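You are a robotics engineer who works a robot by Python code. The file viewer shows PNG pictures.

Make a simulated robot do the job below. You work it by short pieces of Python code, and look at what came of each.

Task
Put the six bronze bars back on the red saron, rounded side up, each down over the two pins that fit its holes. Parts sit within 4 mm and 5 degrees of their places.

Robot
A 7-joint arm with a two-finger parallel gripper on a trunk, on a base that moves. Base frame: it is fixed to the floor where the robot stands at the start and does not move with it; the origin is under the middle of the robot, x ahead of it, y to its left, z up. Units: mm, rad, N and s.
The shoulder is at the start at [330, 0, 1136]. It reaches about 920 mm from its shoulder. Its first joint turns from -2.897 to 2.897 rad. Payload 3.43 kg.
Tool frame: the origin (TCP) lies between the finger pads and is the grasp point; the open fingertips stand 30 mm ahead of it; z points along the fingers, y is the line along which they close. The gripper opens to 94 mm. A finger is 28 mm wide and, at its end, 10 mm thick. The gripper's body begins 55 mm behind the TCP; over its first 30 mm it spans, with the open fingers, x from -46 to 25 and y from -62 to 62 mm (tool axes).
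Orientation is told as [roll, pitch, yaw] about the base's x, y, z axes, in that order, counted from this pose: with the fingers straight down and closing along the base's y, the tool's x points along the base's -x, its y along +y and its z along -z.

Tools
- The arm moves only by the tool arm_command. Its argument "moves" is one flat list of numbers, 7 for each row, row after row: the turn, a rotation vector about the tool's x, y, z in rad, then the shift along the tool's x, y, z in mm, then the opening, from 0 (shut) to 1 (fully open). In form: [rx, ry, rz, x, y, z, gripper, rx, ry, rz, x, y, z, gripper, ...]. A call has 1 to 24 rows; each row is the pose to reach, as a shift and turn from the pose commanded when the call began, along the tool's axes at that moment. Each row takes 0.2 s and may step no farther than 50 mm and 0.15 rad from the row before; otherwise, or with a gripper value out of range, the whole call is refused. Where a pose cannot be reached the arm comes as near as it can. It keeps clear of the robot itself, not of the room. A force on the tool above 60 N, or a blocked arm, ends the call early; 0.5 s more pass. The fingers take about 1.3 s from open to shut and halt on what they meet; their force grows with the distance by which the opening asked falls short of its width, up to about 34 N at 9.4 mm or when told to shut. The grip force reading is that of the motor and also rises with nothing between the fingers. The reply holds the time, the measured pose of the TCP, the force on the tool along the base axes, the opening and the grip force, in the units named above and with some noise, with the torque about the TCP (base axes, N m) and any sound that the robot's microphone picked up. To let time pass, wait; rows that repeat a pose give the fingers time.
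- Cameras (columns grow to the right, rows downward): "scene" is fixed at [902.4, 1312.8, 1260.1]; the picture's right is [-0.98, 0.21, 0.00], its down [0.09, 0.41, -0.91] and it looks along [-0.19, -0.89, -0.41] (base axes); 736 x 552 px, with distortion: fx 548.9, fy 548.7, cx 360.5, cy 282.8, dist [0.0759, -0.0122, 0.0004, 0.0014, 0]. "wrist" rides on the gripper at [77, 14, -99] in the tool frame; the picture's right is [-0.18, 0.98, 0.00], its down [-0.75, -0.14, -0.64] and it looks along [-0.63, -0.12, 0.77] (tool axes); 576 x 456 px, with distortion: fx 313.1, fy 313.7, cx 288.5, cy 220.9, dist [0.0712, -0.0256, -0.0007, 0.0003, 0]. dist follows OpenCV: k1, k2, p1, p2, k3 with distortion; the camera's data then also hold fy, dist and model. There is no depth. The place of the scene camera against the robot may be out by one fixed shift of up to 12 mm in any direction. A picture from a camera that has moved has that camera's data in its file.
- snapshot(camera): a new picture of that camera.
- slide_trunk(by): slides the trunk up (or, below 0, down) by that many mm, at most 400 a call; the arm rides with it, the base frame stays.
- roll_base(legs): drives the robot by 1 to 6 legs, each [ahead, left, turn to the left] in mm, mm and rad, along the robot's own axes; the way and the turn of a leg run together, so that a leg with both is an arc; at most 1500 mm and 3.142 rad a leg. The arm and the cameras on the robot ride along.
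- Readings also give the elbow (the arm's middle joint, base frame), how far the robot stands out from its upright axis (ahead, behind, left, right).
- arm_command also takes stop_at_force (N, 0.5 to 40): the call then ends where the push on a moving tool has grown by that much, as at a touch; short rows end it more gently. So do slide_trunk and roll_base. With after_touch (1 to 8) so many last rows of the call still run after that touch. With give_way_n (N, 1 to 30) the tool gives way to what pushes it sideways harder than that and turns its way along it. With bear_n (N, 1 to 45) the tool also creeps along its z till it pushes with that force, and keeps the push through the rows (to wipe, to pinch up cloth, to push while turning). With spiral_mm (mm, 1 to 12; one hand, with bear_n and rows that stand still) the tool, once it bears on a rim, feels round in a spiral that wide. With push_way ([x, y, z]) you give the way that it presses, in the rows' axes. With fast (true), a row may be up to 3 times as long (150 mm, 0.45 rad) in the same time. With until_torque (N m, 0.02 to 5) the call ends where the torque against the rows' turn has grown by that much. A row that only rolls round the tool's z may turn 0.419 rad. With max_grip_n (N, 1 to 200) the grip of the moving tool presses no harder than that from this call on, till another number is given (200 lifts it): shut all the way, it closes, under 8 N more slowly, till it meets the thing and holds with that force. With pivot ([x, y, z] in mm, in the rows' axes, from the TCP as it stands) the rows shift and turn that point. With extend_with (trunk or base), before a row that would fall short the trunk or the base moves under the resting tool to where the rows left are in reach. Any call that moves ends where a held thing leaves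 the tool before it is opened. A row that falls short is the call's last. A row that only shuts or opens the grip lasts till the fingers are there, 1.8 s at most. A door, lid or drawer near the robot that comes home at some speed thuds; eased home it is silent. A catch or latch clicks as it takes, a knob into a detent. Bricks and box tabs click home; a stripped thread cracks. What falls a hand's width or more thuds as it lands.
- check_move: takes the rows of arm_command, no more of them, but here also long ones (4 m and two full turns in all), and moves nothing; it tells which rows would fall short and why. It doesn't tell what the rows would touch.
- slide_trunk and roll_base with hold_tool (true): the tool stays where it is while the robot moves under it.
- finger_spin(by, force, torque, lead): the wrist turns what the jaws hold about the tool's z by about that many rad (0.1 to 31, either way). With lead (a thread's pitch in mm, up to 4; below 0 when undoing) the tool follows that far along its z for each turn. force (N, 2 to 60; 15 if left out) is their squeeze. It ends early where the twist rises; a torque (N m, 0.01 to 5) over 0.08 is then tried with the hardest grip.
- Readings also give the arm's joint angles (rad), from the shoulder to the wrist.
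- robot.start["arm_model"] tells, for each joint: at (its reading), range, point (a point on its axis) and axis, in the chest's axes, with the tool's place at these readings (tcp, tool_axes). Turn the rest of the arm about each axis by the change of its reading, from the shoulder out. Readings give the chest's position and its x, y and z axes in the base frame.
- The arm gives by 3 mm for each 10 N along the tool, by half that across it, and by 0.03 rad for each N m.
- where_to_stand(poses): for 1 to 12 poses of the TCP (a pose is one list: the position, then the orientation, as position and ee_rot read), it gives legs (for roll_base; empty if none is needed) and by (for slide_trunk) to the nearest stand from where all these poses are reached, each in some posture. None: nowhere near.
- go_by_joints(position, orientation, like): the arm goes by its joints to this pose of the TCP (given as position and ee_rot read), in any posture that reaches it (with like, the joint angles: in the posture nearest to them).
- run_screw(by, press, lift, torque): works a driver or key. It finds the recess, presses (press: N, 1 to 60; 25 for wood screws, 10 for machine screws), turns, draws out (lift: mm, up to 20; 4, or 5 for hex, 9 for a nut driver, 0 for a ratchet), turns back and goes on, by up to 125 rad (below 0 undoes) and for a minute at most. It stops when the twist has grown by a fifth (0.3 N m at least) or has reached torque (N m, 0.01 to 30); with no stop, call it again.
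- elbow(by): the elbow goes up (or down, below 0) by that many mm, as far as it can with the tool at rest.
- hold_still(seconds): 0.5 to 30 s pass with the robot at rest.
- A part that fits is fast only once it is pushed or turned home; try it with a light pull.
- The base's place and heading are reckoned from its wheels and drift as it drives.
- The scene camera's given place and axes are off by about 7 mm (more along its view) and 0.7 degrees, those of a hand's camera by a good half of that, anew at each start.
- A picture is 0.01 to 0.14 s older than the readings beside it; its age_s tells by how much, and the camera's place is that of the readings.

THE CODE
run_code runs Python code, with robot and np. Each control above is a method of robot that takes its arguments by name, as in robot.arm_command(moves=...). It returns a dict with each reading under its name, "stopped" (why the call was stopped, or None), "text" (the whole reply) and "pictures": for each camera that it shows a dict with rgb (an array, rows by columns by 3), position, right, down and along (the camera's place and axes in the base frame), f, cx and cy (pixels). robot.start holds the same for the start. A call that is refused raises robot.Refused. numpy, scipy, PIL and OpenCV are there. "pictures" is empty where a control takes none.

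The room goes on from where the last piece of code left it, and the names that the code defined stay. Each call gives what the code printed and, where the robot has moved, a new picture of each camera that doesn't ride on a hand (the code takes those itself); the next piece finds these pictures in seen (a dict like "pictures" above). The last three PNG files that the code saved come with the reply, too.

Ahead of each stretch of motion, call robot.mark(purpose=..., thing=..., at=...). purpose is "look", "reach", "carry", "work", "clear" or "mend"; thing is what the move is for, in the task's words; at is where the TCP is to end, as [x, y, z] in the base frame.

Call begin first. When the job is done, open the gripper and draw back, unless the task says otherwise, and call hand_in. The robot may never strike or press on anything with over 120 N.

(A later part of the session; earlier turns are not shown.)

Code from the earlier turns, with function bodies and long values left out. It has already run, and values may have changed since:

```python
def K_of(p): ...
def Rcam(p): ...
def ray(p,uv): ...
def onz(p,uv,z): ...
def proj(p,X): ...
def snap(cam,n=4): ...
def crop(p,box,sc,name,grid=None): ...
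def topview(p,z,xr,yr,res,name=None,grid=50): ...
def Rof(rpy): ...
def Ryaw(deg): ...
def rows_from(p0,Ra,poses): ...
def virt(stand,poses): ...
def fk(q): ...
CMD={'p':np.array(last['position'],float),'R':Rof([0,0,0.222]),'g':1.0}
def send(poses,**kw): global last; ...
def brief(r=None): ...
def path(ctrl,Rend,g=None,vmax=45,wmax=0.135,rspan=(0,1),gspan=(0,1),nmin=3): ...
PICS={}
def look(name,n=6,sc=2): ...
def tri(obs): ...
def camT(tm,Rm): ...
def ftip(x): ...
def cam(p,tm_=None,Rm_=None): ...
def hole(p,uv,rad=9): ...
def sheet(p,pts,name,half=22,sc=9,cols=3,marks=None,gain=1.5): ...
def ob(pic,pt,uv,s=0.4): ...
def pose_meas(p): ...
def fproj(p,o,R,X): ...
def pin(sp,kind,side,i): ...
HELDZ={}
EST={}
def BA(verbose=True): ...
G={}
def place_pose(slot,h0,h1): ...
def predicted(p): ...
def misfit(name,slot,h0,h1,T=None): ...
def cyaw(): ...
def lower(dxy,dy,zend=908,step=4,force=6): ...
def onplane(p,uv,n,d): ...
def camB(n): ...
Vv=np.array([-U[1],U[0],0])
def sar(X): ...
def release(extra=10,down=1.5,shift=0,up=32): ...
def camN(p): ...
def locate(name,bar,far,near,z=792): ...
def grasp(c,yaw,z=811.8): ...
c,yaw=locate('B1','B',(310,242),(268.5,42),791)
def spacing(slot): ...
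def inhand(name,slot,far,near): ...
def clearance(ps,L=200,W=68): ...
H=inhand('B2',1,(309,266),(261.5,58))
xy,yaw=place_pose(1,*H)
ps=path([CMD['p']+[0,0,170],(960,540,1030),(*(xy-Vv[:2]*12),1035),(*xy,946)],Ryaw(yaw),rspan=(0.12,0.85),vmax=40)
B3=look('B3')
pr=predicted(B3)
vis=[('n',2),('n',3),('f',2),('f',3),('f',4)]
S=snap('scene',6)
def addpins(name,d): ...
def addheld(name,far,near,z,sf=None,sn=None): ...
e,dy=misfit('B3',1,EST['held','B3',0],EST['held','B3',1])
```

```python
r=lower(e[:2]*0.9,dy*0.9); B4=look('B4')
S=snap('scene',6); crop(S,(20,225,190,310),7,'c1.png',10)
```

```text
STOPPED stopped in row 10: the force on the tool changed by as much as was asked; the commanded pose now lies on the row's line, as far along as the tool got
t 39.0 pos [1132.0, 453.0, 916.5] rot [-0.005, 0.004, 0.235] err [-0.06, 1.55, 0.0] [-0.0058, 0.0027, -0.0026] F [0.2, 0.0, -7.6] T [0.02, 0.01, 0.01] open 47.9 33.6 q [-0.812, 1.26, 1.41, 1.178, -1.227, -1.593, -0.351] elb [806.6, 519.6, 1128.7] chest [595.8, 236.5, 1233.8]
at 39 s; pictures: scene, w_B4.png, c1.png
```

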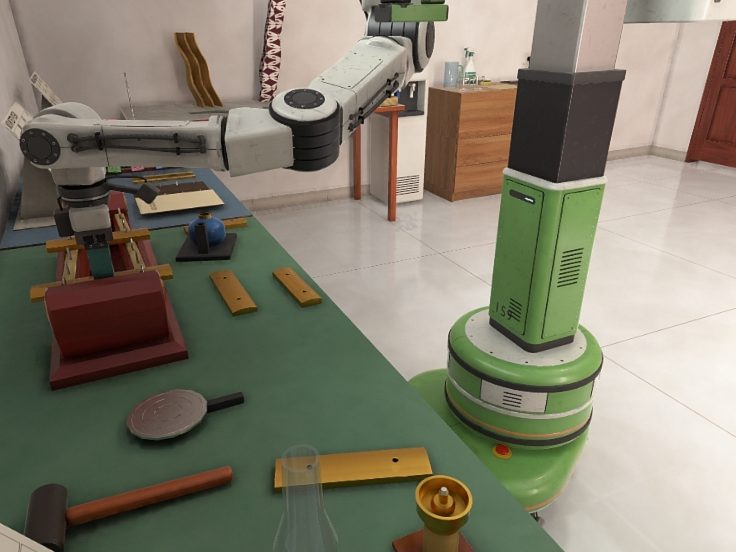

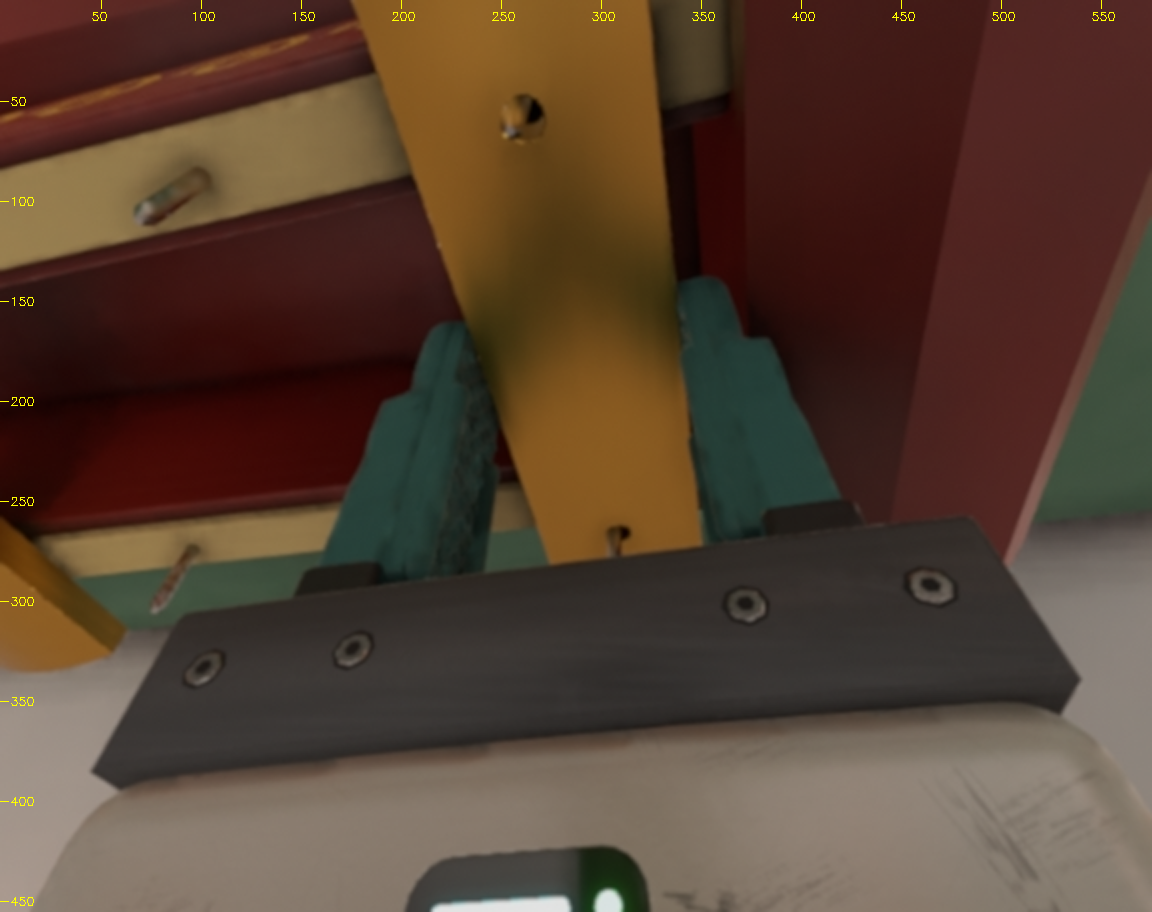

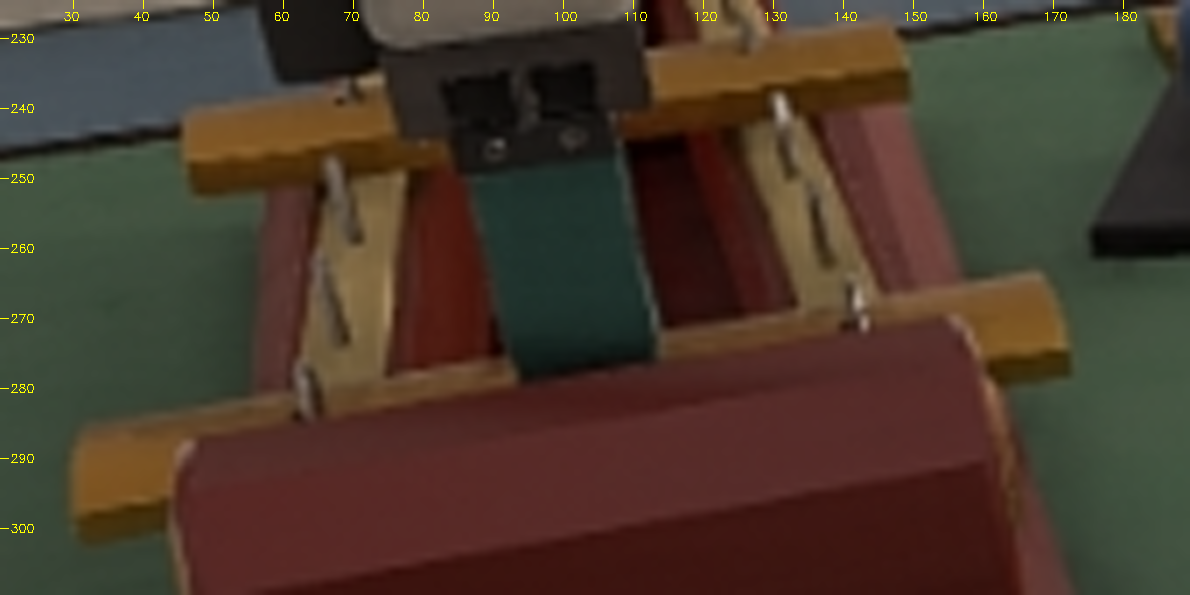

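```python
CMD['p']=CMD['p']-Vv*0.5
release(extra=6,down=1.7,shift=-0.5); look('B5')
def barpose(b):
    d=EST[b+'0']-EST[b+'1']; return (EST[b+'0']+EST[b+'1'])/2,np.degrees(np.arctan2(d[1],d[0]))
c,yaw=barpose('D')
ps=path([CMD['p']+[-5,-8,60],(c[0]+15,c[1]+15,1020),(c[0],c[1],940),(c[0],c[1],830)],Ryaw(yaw),g=0.70,rspan=(0.03,0.85),gspan=(0.1,1))
print(len(ps),robot.check_move(moves=rows_from(CMD['p'],CMD['R'],ps))['text'],clearance(ps,28,90))
assert min(clearance(ps,28,90)[:-2])>10
robot.mark(purpose='reach',thing='bronze bar',at=[float(c[0]),float(c[1]),812])
send(ps); brief(); D1=look('D1')
```

```text
t 40.6 pos [1131.7, 451.9, 948.4] rot [-0.002, 0.001, 0.237] err [-0.6, 1.42, 1.6] [-0.0022, 0.0005, -0.0006] F [-0.7, 0.6, -0.7] T [0.0, -0.01, -0.01] open 53.8 0.1 q [-0.813, 1.293, 1.377, 1.206, -1.244, -1.646, -0.37] elb [806.5, 527.0, 1139.2] chest [595.6, 236.4, 1233.9]
15 every row is in reach [22, 37, 47, 51, 52, 50, 46, 40, 143, 130, 111, 86, 48, 18, 4]
t 44.1 pos [948.8, 313.8, 831.1] rot [0.0, 0.001, -1.313] err [-0.16, 1.48, 1.1] [0.001, 0.0003, 0.0011] F [-0.6, 0.5, 0.2] T [-0.02, 0.02, 0.0] open 65.9 0.0 q [-1.077, 1.161, 1.824, 1.934, -1.096, -1.499, 0.606] elb [719.2, 548.8, 1078.9] chest [595.6, 236.4, 1233.6]
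at 44 s; pictures: scene, w_B5.png, w_D1.png
```

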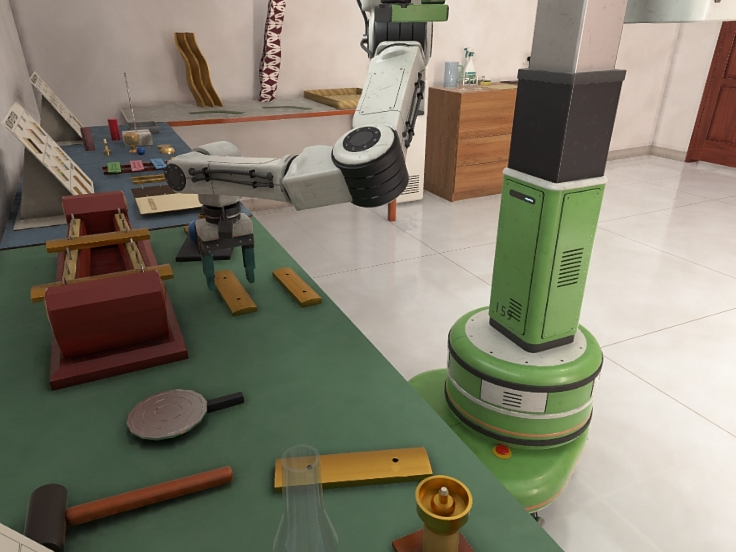

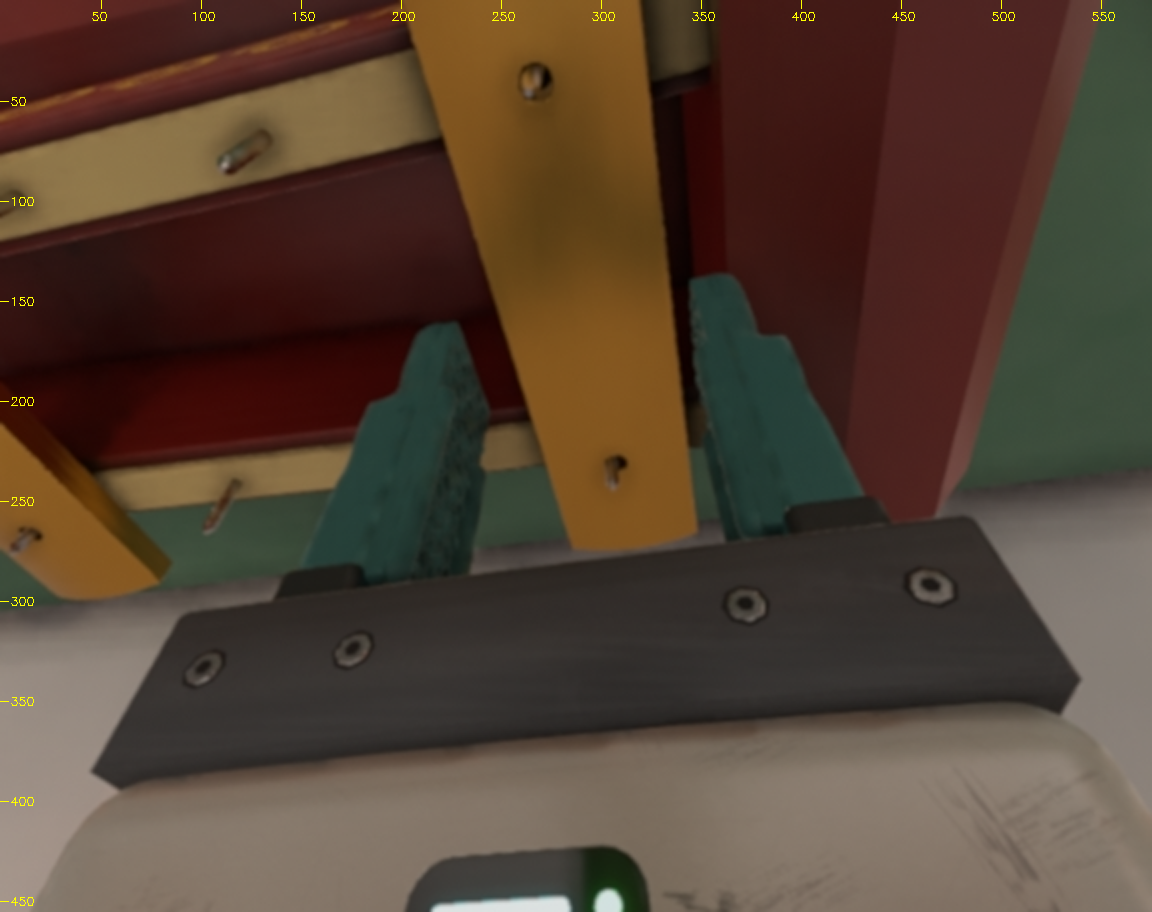

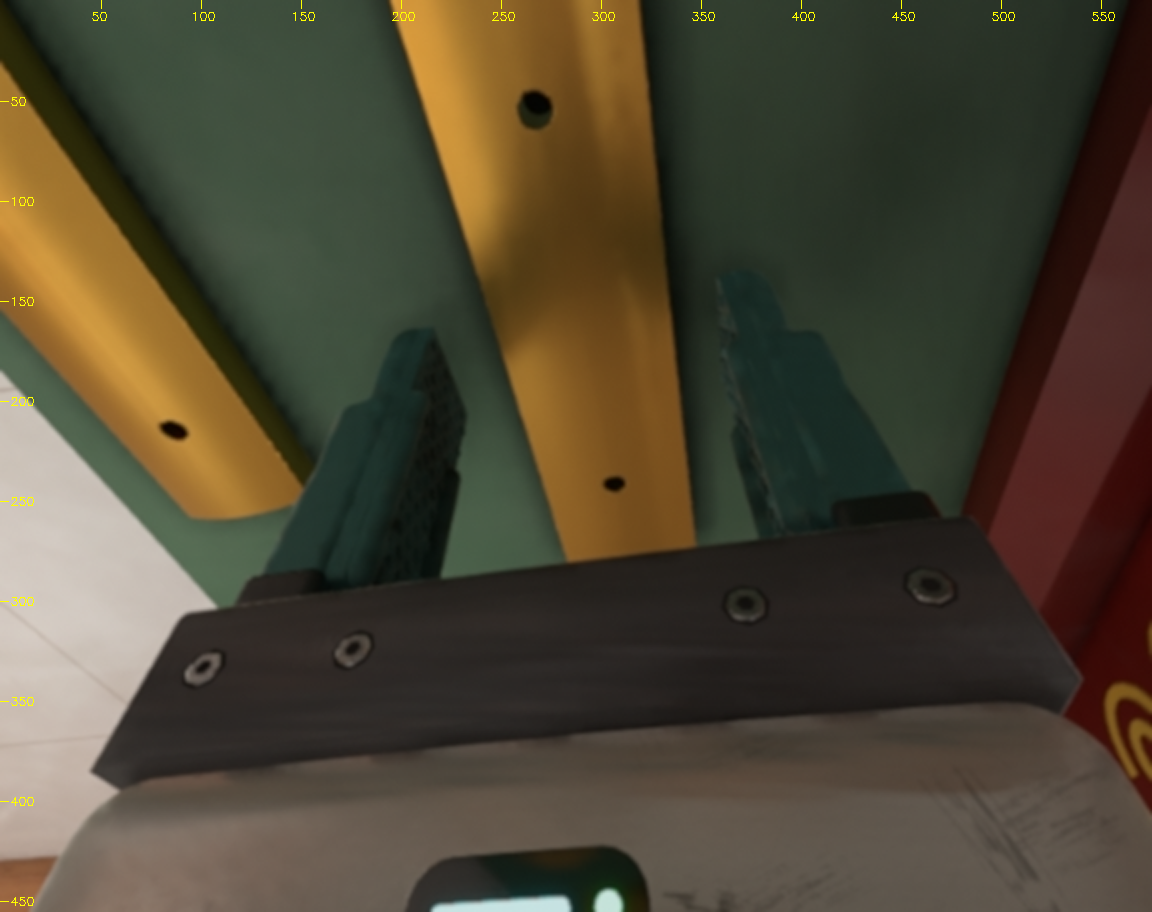

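```python
c,yaw=locate('D1','D',(307,241.5),(267,54.5),791.3); ob('D1','E0',hole(D1,(86.5,214.5),11)[0])
assert np.linalg.norm(c[:2]-CMD['p'][:2])<6 and abs(yaw-cyaw())<3
grasp(c,yaw); D2=look('D2')
H=inhand('D2',2,(308,263),(262,64))
xy,yaw=place_pose(2,*H); print(xy,yaw)
ps=path([CMD['p']+[0,0,150],CMD['p']+[10,5,210],(*xy,1025),(*xy,946)],Ryaw(yaw),rspan=(0.25,0.92),vmax=40)
print(len(ps),robot.check_move(moves=rows_from(CMD['p'],CMD['R'],ps))['text'],clearance(ps),clearance(ps,240,110))
```

```text
(array([306.73, 241.52]), array([ 6.9, 10.1])) (array([266.96,  54.61]), array([17.2, 19.4])) [948.58 312.06 791.3 ] spacing 106.4 yaw -75.31
t 46.3 pos [948.6, 313.4, 812.0] rot [-0.001, 0.001, -1.311] err [0.02, 1.34, 0.2] [0.0007, 0.0012, 0.0034] F [0.4, -0.9, -0.4] T [0.14, 0.17, 0.0] open 46.3 34.1 q [-1.077, 1.136, 1.85, 1.902, -1.068, -1.475, 0.62] elb [719.1, 546.1, 1068.0] chest [595.6, 236.4, 1233.5]
in hand (array([307.85, 262.85]), array([ 7.2, 11.2])) (array([263.02,  65.74]), array([19.2, 21.3])) [-54.85  -0.2   22.02  52.05  -0.31  22.02]
[1147.24  385.73] 13.408397676116577
17 every row is in reach [-2, 24, 63, 98, 121, 138, 38, 48, 54, 58, 61, 61, 59, 54, 41, 20, 8] [-2, 24, 63, 98, 121, 26, 38, 48, 54, 58, 61, 61, 59, 54, 41, 20, 8]
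at 46 s; pictures: scene, w_D2.png
```

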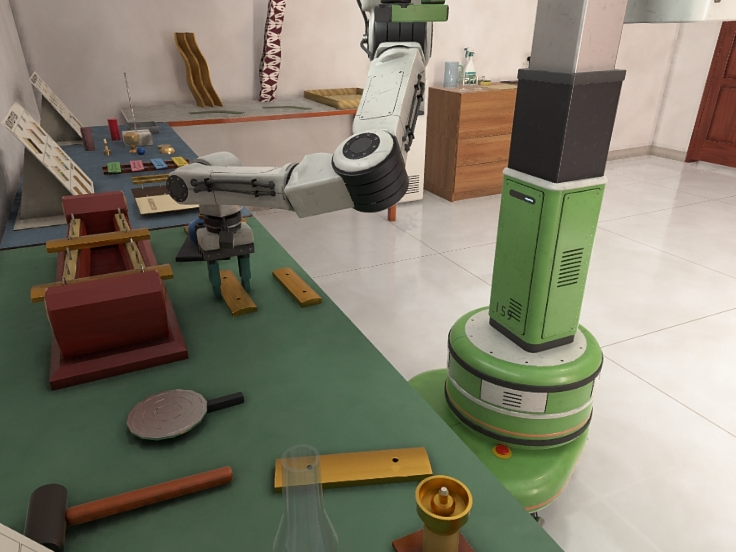

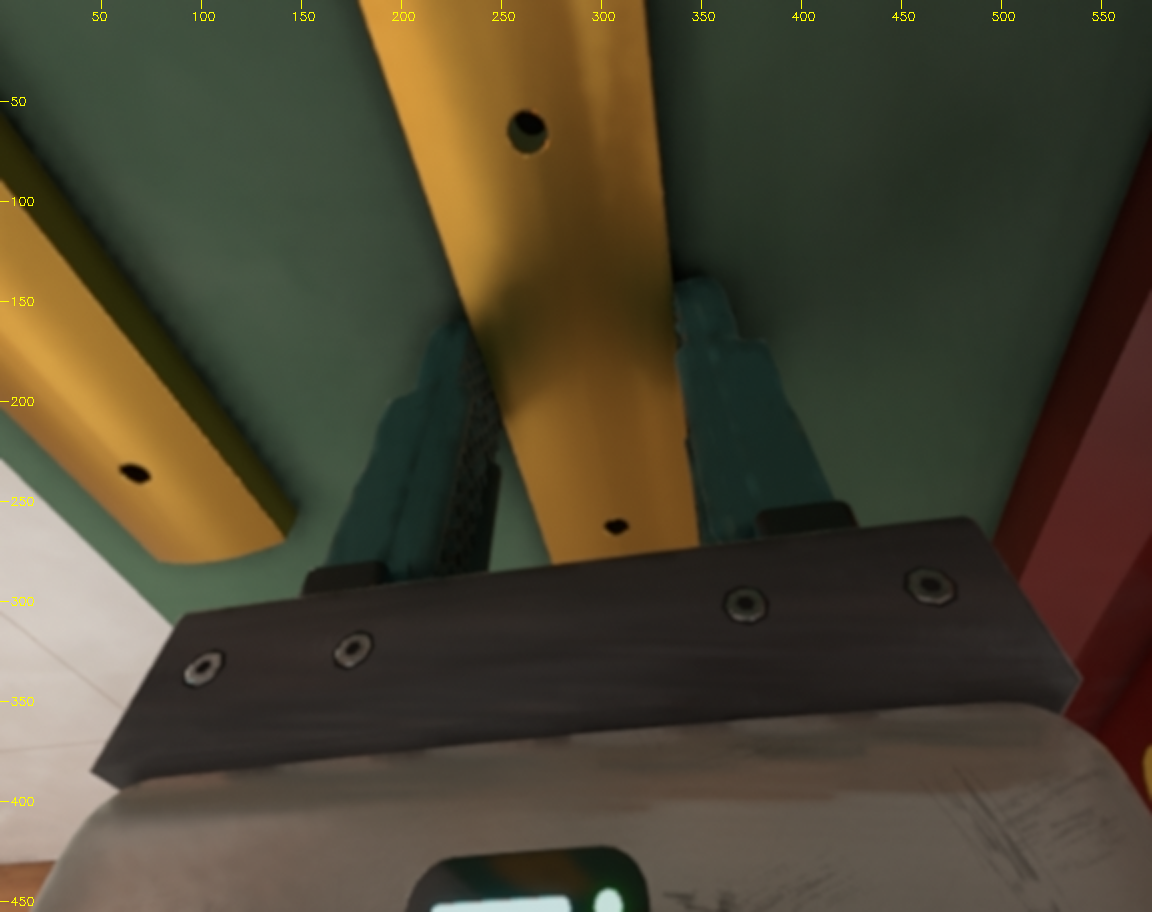

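```python
robot.mark(purpose='carry',thing='bronze bar',at=[float(xy[0]),float(xy[1]),916])
send(ps); brief(); D3=look('D3')
def show(p,vis,near,box=(20,215,190,300)):
    pr=predicted(p); print({k:v.round(1).tolist() for k,v in pr.items() if k[1:] in vis})
    sheet(p,[(pr['foot',s,i]+pr['tip',s,i])/2 for s,i in vis]+[near],'c2.png',half=28,sc=8,marks=list(pr.values()))
    S=snap('scene',6); crop(S,box,7,'c1.png',10)
show(D3,[('n',3),('n',1),('f',1),('f',4),('f',5)],(263,66))
print(hole(D3,(308,263),8),hole(D3,(263,66),16))
```

```text
t 50.2 pos [1147.4, 387.9, 945.0] rot [-0.004, 0.001, 0.233] err [0.16, 2.17, -1.0] [-0.0041, 0.0, -0.001] F [-0.1, 0.2, -8.8] T [0.0, -0.01, 0.01] open 46.3 34.2 q [-0.716, 1.29, 1.386, 1.239, -1.248, -1.646, -0.496] elb [839.0, 501.6, 1138.9] chest [595.9, 236.5, 1233.5]
{('foot', 'n', 1): [420.3, -3.2], ('foot', 'n', 3): [128.5, 77.0], ('foot', 'f', 1): [406.1, 207.6], ('foot', 'f', 4): [113.1, 241.9], ('foot', 'f', 5): [22.7, 252.4], ('tip', 'n', 1): [436.9, 3.0], ('tip', 'n', 3): [110.7, 90.7], ('tip', 'f', 1): [415.5, 227.8], ('tip', 'f', 4): [99.7, 262.9], ('tip', 'f', 5): [3.0, 273.8]}
(array([307.97, 262.95]), array([ 7.4, 11.5])) (array([263.71,  64.36]), array([17.9, 22.2]))
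at 50 s; pictures: scene, w_D3.png, c2.png, c1.png
```

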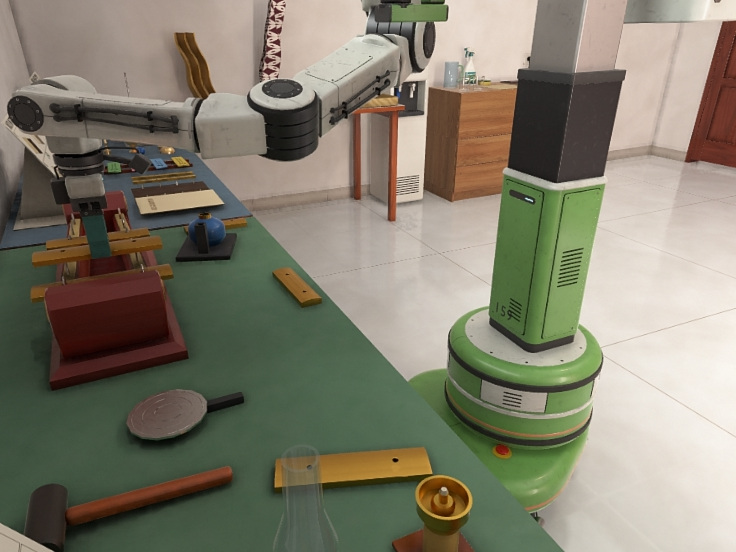

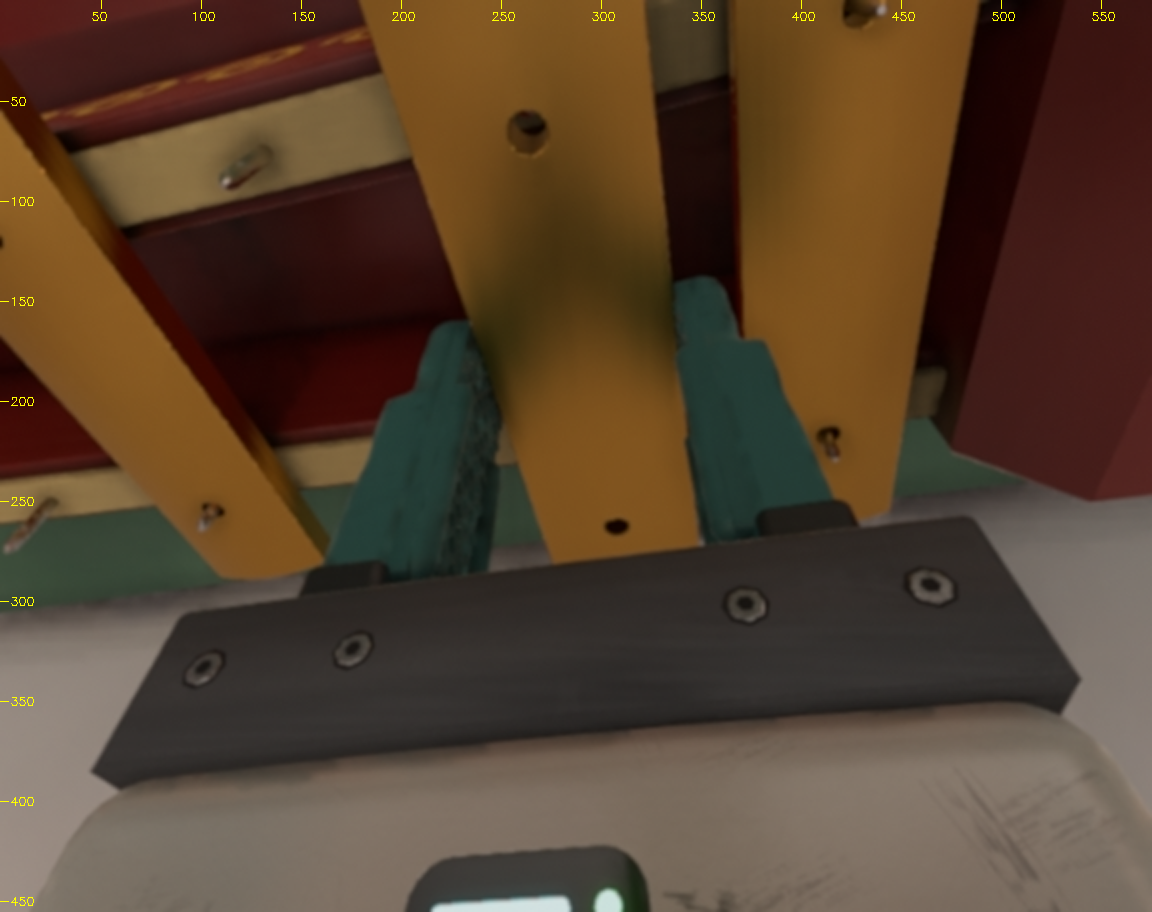

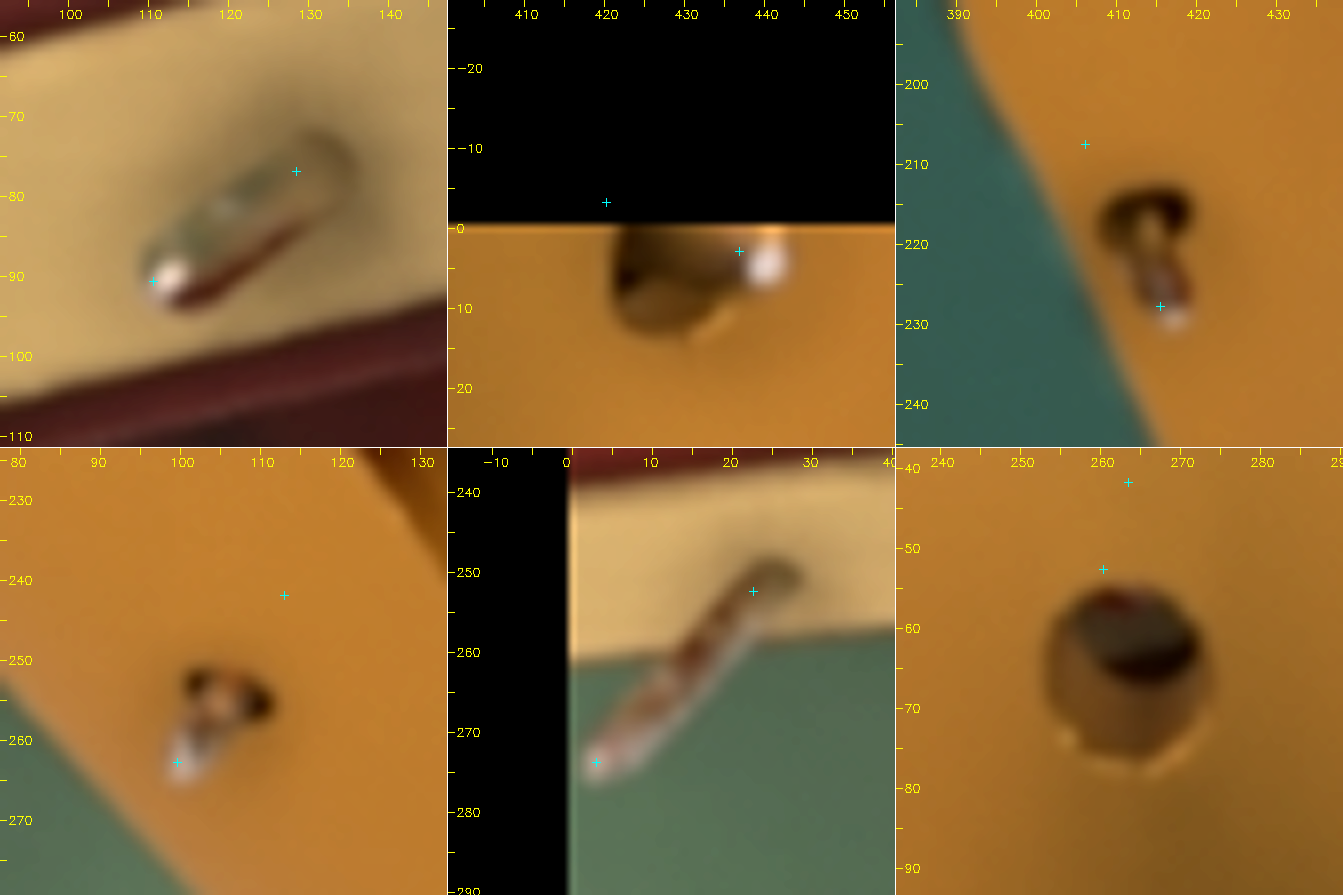

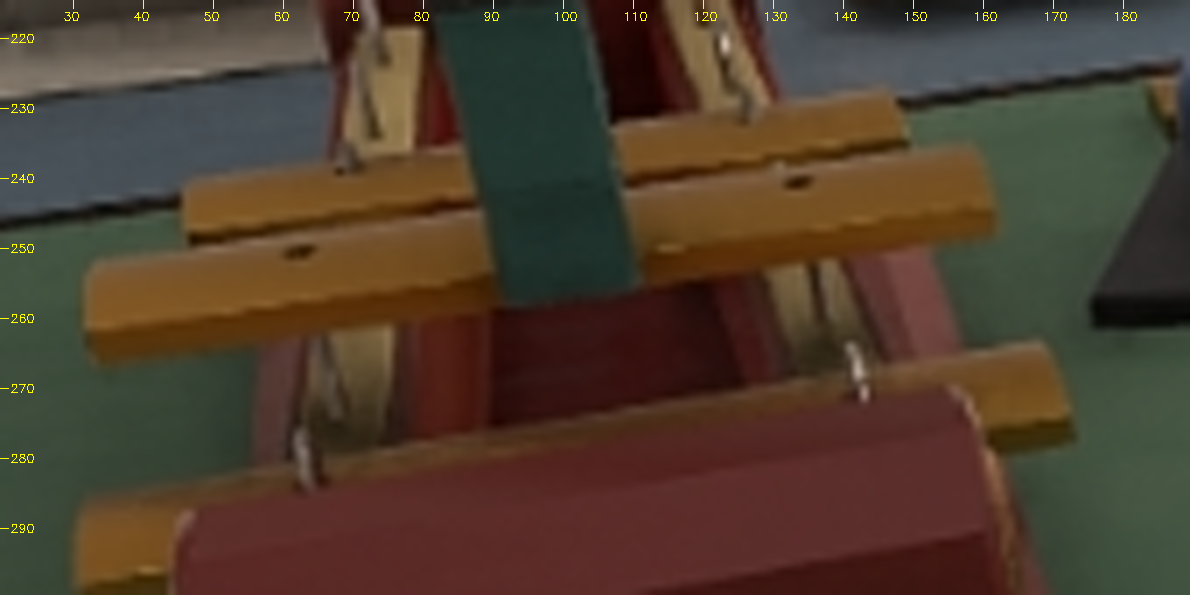

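```python
addpins('D3',{('n',3):((130.7,76.7),(114.6,88.8)),('n',1):(None,(436.5,2.0)),('f',1):(None,(416.3,227.2)),('f',4):(None,(101.2,262.0)),('f',5):((24.5,251.2),(5.0,272.8))})
addheld('D3',(307.95,262.9),(263.3,65.6),21.5,(62.4,250.4),(133.5,240.5))
BA(); print(EST['held','D3',0],EST['held','D3',1],EST['pic','D3']); e,dy=misfit('D3',2,EST['held','D3',0],EST['held','D3',1])
assert np.linalg.norm(e[:2])<3
r=lower(e[:2]-Vv[:2]*0.2,dy*0.9); D4=look('D4')
```

```text
cost 103.3 dof 177
scene [-10.02  12.78   4.52  13.46  -8.33   5.71] +- [2.3  1.5  2.16 2.04 2.3  1.97]
mount [  80.71   14.79 -102.18    2.35    0.74    8.31] +- [0.44 0.35 0.52 1.15 1.53 1.85]
saron [1172.3   286.94    0.23   67.83   99.21    5.17  884.32   19.86    0.02] +- [0.5  0.42 0.   0.17 0.27 0.08 0.62 0.17 0.05]
ztop [791.56] +- [0.84]
saron angle 13.46 spacings [np.float64(112.3), np.float64(107.0), np.float64(101.8), np.float64(96.6), np.float64(91.5), np.float64(86.4)]
A [804.05 832.54 791.49] 102.1 -5.3
B [878.36 635.11 790.5 ] 111.9 -83.1
C [748.56 641.39 792.15] 97.0 -79.6
D [948.76 312.21 791.4 ] 106.1 -75.3
E [822.52 316.64 791.88] 88.7 -73.3
big [('C7', ('foot', 'n', 3), [-1.6, -1.1]), ('C7', ('tip', 'n', 5), [-0.7, 1.1]), ('C8', ('foot', 'n', 3), [-1.1, -0.6]), ('C8', ('tip', 'n', 3), [1.0, 1.0]), ('D3', ('tip', 'n', 3), [-1.2, 1.0])]
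[-54.11  -0.06  21.34] [52.22 -0.14 21.38] [ 0.02 -0.46  0.9  -0.3   1.01 -0.1 ]
pin-hole far [ 0.91 -1.46 -8.56] near [ 0.3  -1.86 -8.67] dyaw 0.13 tcp [1147.08  387.61  946.65]
STOPPED stopped in row 10: the force on the tool changed by as much as was asked; the commanded pose now lies on the row's line, as far along as the tool got
t 52.8 pos [1148.7, 386.2, 917.7] rot [-0.004, 0.001, 0.233] err [0.81, 2.33, 0.0] [-0.0041, 0.0, -0.0031] F [0.9, -0.7, -6.0] T [-0.03, 0.11, 0.01] open 46.3 33.5 q [-0.707, 1.248, 1.398, 1.213, -1.21, -1.611, -0.48] elb [838.7, 495.8, 1123.4] chest [595.9, 236.5, 1233.4]
at 53 s; pictures: scene, w_D4.png
```

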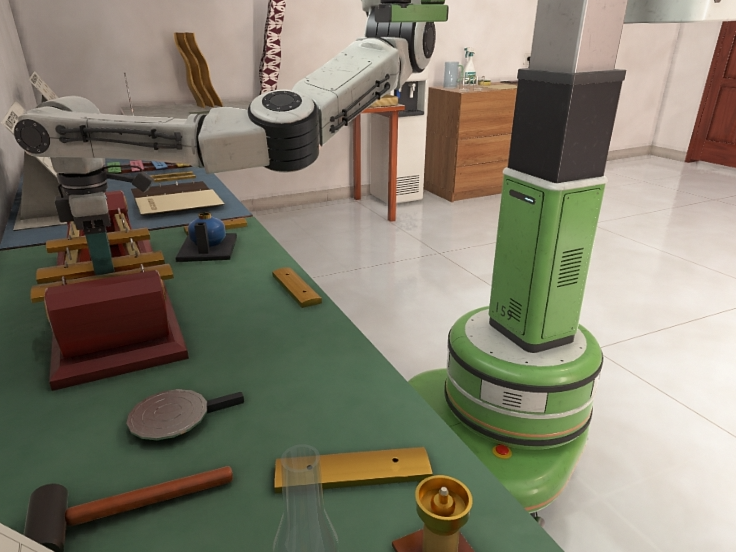

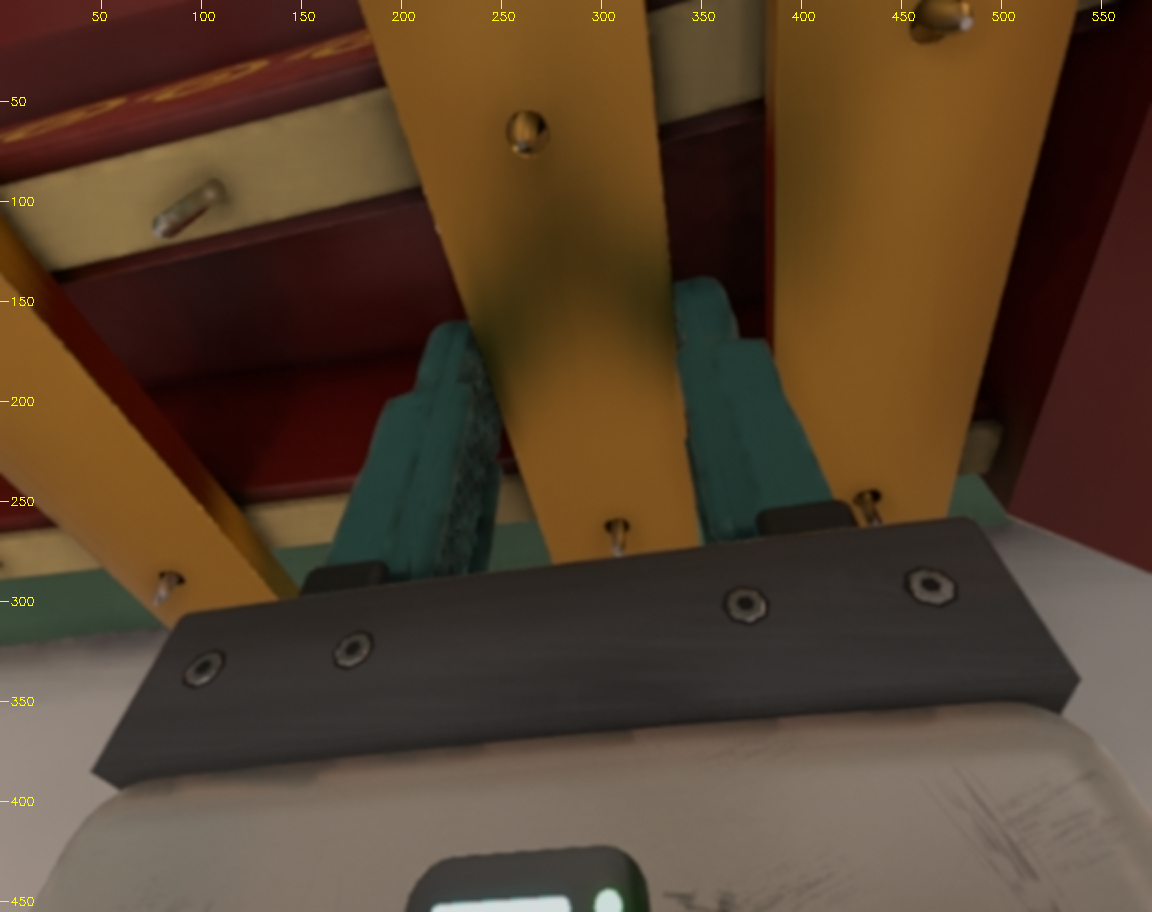

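```python
release(extra=9,down=1.3); look('D5')
c,yaw=barpose('A')
ps=path([CMD['p']+[-15,5,75],(c[0]+60,c[1]-90,1010),(c[0],c[1],930),(c[0],c[1],830)],Ryaw(yaw),g=0.70,gspan=(0.1,1))
print(len(ps),robot.check_move(moves=rows_from(CMD['p'],CMD['R'],ps))['text'],clearance(ps,28,90))
assert min(clearance(ps,28,90)[:-2])>15
robot.mark(purpose='reach',thing='bronze bar',at=[float(c[0]),float(c[1]),812])
send(ps); brief(); A1=look('A1')
```

```text
t 54.4 pos [1148.7, 385.9, 949.0] rot [-0.002, 0.0, 0.241] err [0.81, 2.03, 0.6] [-0.0019, -0.0005, 0.0049] F [-0.1, 0.3, 0.1] T [0.03, 0.01, 0.01] open 55.2 0.1 q [-0.709, 1.281, 1.361, 1.237, -1.23, -1.663, -0.501] elb [839.4, 499.9, 1135.1] chest [595.6, 236.4, 1233.6]
17 every row is in reach [22, 36, 47, 33, 35, 36, 165, 161, 155, 147, 137, 123, 105, 80, 45, 18, 4]
t 58.4 pos [802.5, 832.0, 829.1] rot [0.001, 0.005, -0.088] err [-1.55, -0.54, -0.9] [0.0014, 0.0049, 0.0048] F [-0.8, 0.3, 0.5] T [-0.03, -0.01, -0.01] open 66.1 0.1 q [-1.45, 1.211, 1.433, 0.703, -1.227, -1.384, 1.051] elb [596.4, 585.4, 1108.8] chest [594.8, 234.7, 1233.5]
at 58 s; pictures: scene, w_D5.png, w_A1.png
```

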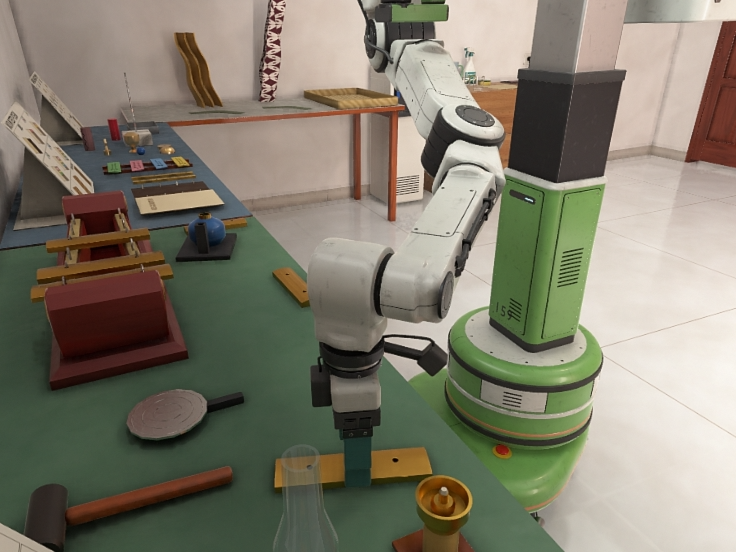

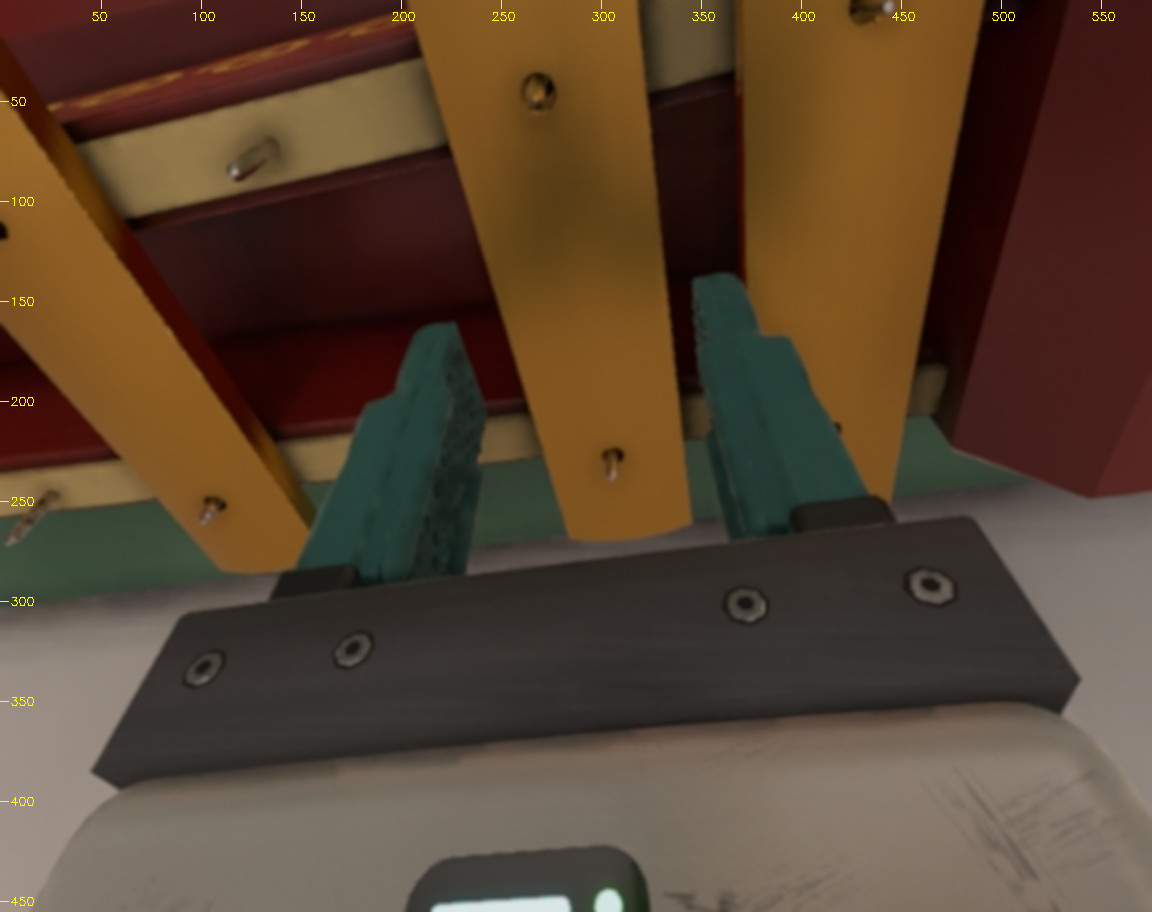

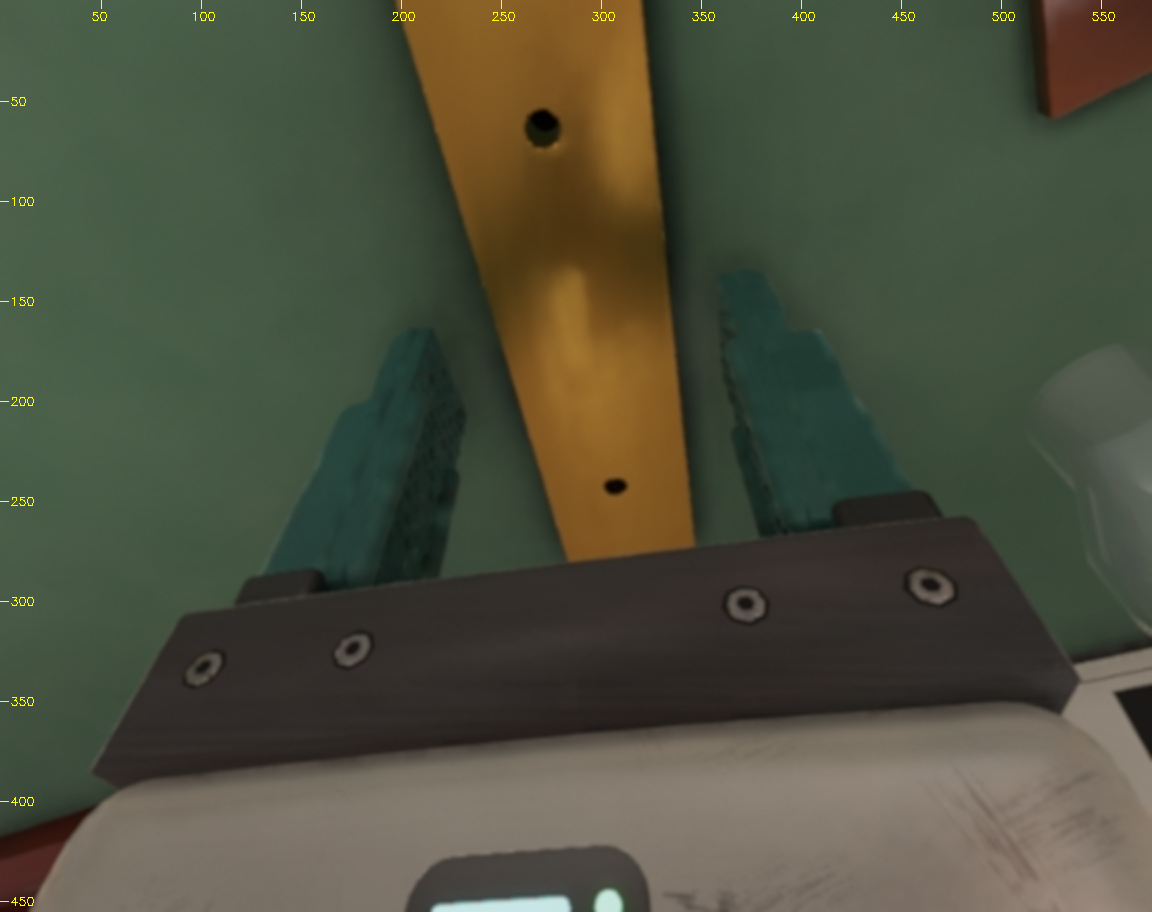

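```python
c,yaw=locate('A1','A',(307,243),(271.5,64),791.7)
assert np.linalg.norm(c[:2]-CMD['p'][:2])<6 and abs(yaw-cyaw())<3
grasp(c,yaw,812.2); A2=look('A2')
H=inhand('A2',3,(307,262),(263,71))
xy,yaw=place_pose(3,*H); xy=xy-[0.3,1.3]; print(xy,yaw)
ps=path([CMD['p']+[0,-5,170],(920,620,1020),(*xy,1040),(*xy,946)],Ryaw(yaw),rspan=(0.12,0.9),vmax=42)
print(len(ps),robot.check_move(moves=rows_from(CMD['p'],CMD['R'],ps))['text'],clearance(ps),clearance(ps,240,110))
```

```text
(array([307.26, 242.8 ]), array([ 7.5, 10.8])) (array([270.8 ,  63.89]), array([17.4, 18.8])) [804.8  833.19 791.7 ] spacing 101.9 yaw -5.48
t 60.6 pos [804.3, 834.5, 810.4] rot [-0.001, 0.002, -0.098] err [-0.5, 1.31, -1.8] [-0.0008, 0.0021, -0.0024] F [0.2, -0.9, 0.0] T [0.14, 0.02, -0.02] open 44.6 34.2 q [-1.419, 1.187, 1.419, 0.635, -1.22, -1.353, 1.093] elb [608.2, 582.6, 1099.7] chest [594.8, 234.7, 1233.5]
in hand (array([307.36, 262.04]), array([ 7.5, 11.6])) (array([263.88,  72.51]), array([19.6, 21.1])) [-51.37  -0.06  19.55  50.43  -0.26  19.55]
[1163.61  318.67] 13.352559911542329
20 every row is in reach [-1, 26, 62, 91, 114, 132, 145, 156, 164, 171, 45, 48, 49, 49, 67, 62, 54, 39, 21, 8] [-1, 26, 62, 91, 114, 132, 145, 156, 164, 40, 45, 48, 49, 49, 67, 62, 54, 39, 21, 8]
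at 61 s; pictures: scene, w_A2.png
```

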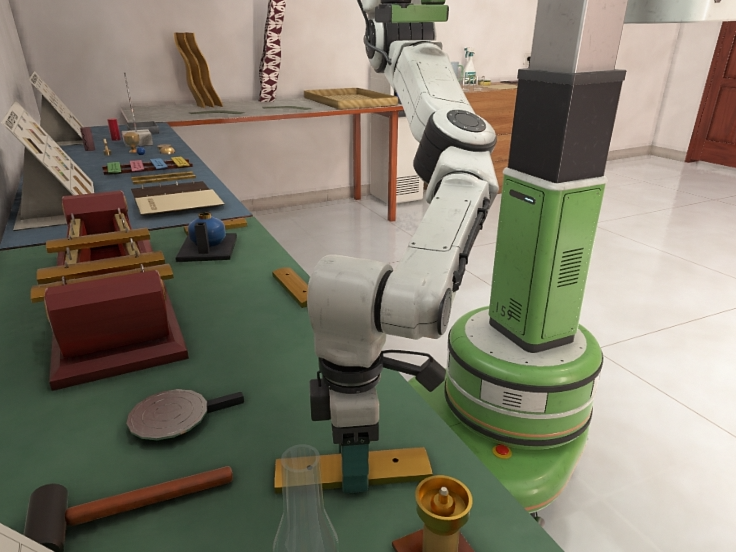

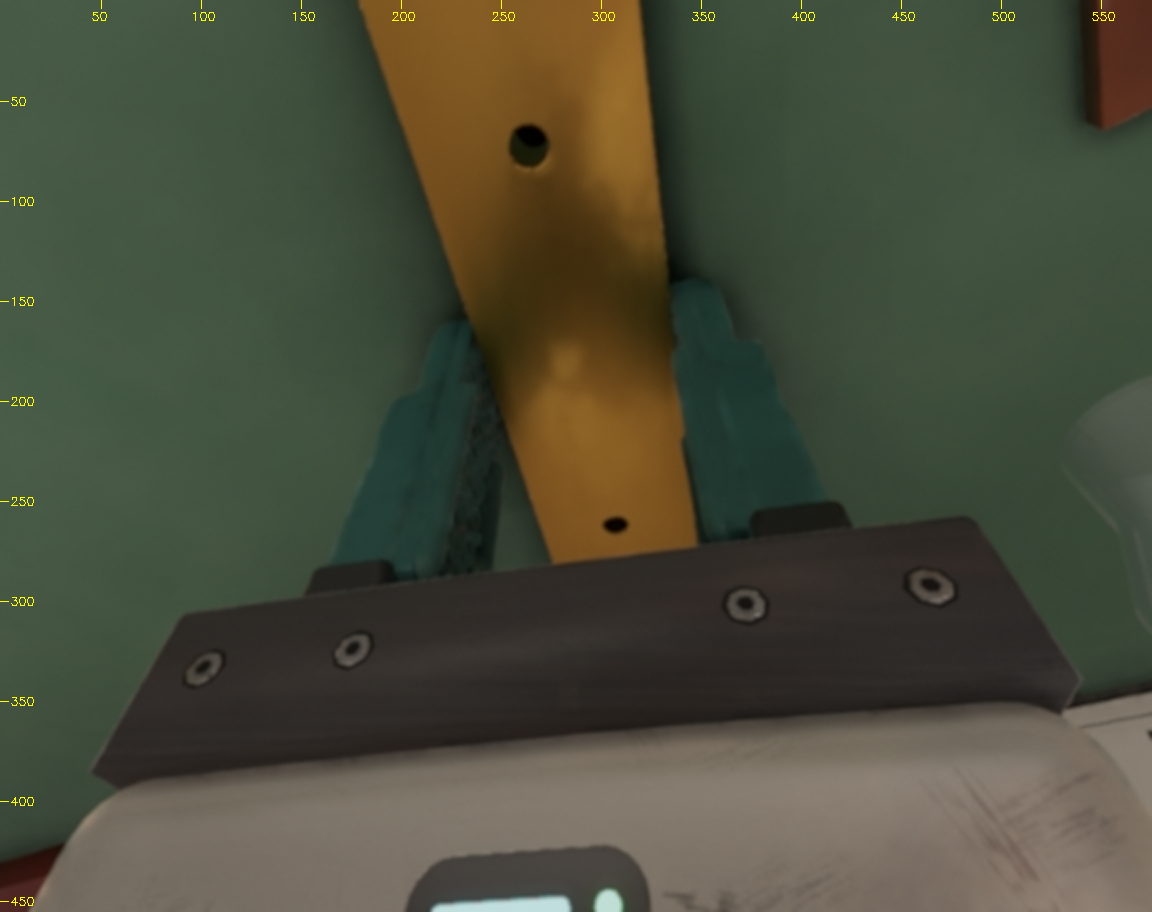

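```python
robot.mark(purpose='carry',thing='bronze bar',at=[float(xy[0]),float(xy[1]),916])
send(ps); brief(); A3=look('A3')
show(A3,[('n',4),('n',2),('f',1),('f',2),('f',5),('f',6)],(264,72),(20,205,190,290))
print(hole(A3,(307,262),8),hole(A3,(264,72),16))
```

```text
t 65.1 pos [1165.1, 319.1, 946.6] rot [-0.002, 0.003, 0.231] err [1.49, 0.43, 0.6] [-0.0026, 0.0025, -0.002] F [-1.1, 0.3, -7.7] T [-0.04, -0.06, 0.0] open 44.6 34.0 q [-0.578, 1.279, 1.361, 1.216, -1.227, -1.66, -0.6] elb [869.3, 466.5, 1135.8] chest [595.9, 236.3, 1235.1]
{('foot', 'n', 2): [425.7, -2.7], ('foot', 'n', 4): [135.2, 78.1], ('foot', 'f', 1): [528.4, 186.7], ('foot', 'f', 2): [410.6, 201.2], ('foot', 'f', 5): [113.8, 237.3], ('foot', 'f', 6): [22.3, 248.3], ('tip', 'n', 2): [443.0, 3.2], ('tip', 'n', 4): [118.4, 91.5], ('tip', 'f', 1): [549.4, 206.6], ('tip', 'f', 2): [420.5, 221.1], ('tip', 'f', 5): [100.3, 258.0], ('tip', 'f', 6): [2.4, 269.5]}
(array([307.44, 262.12]), array([ 7.5, 11.6])) (array([263.5 ,  72.61]), array([19. , 21.6]))
at 65 s; pictures: scene, w_A3.png, c2.png, c1.png
```

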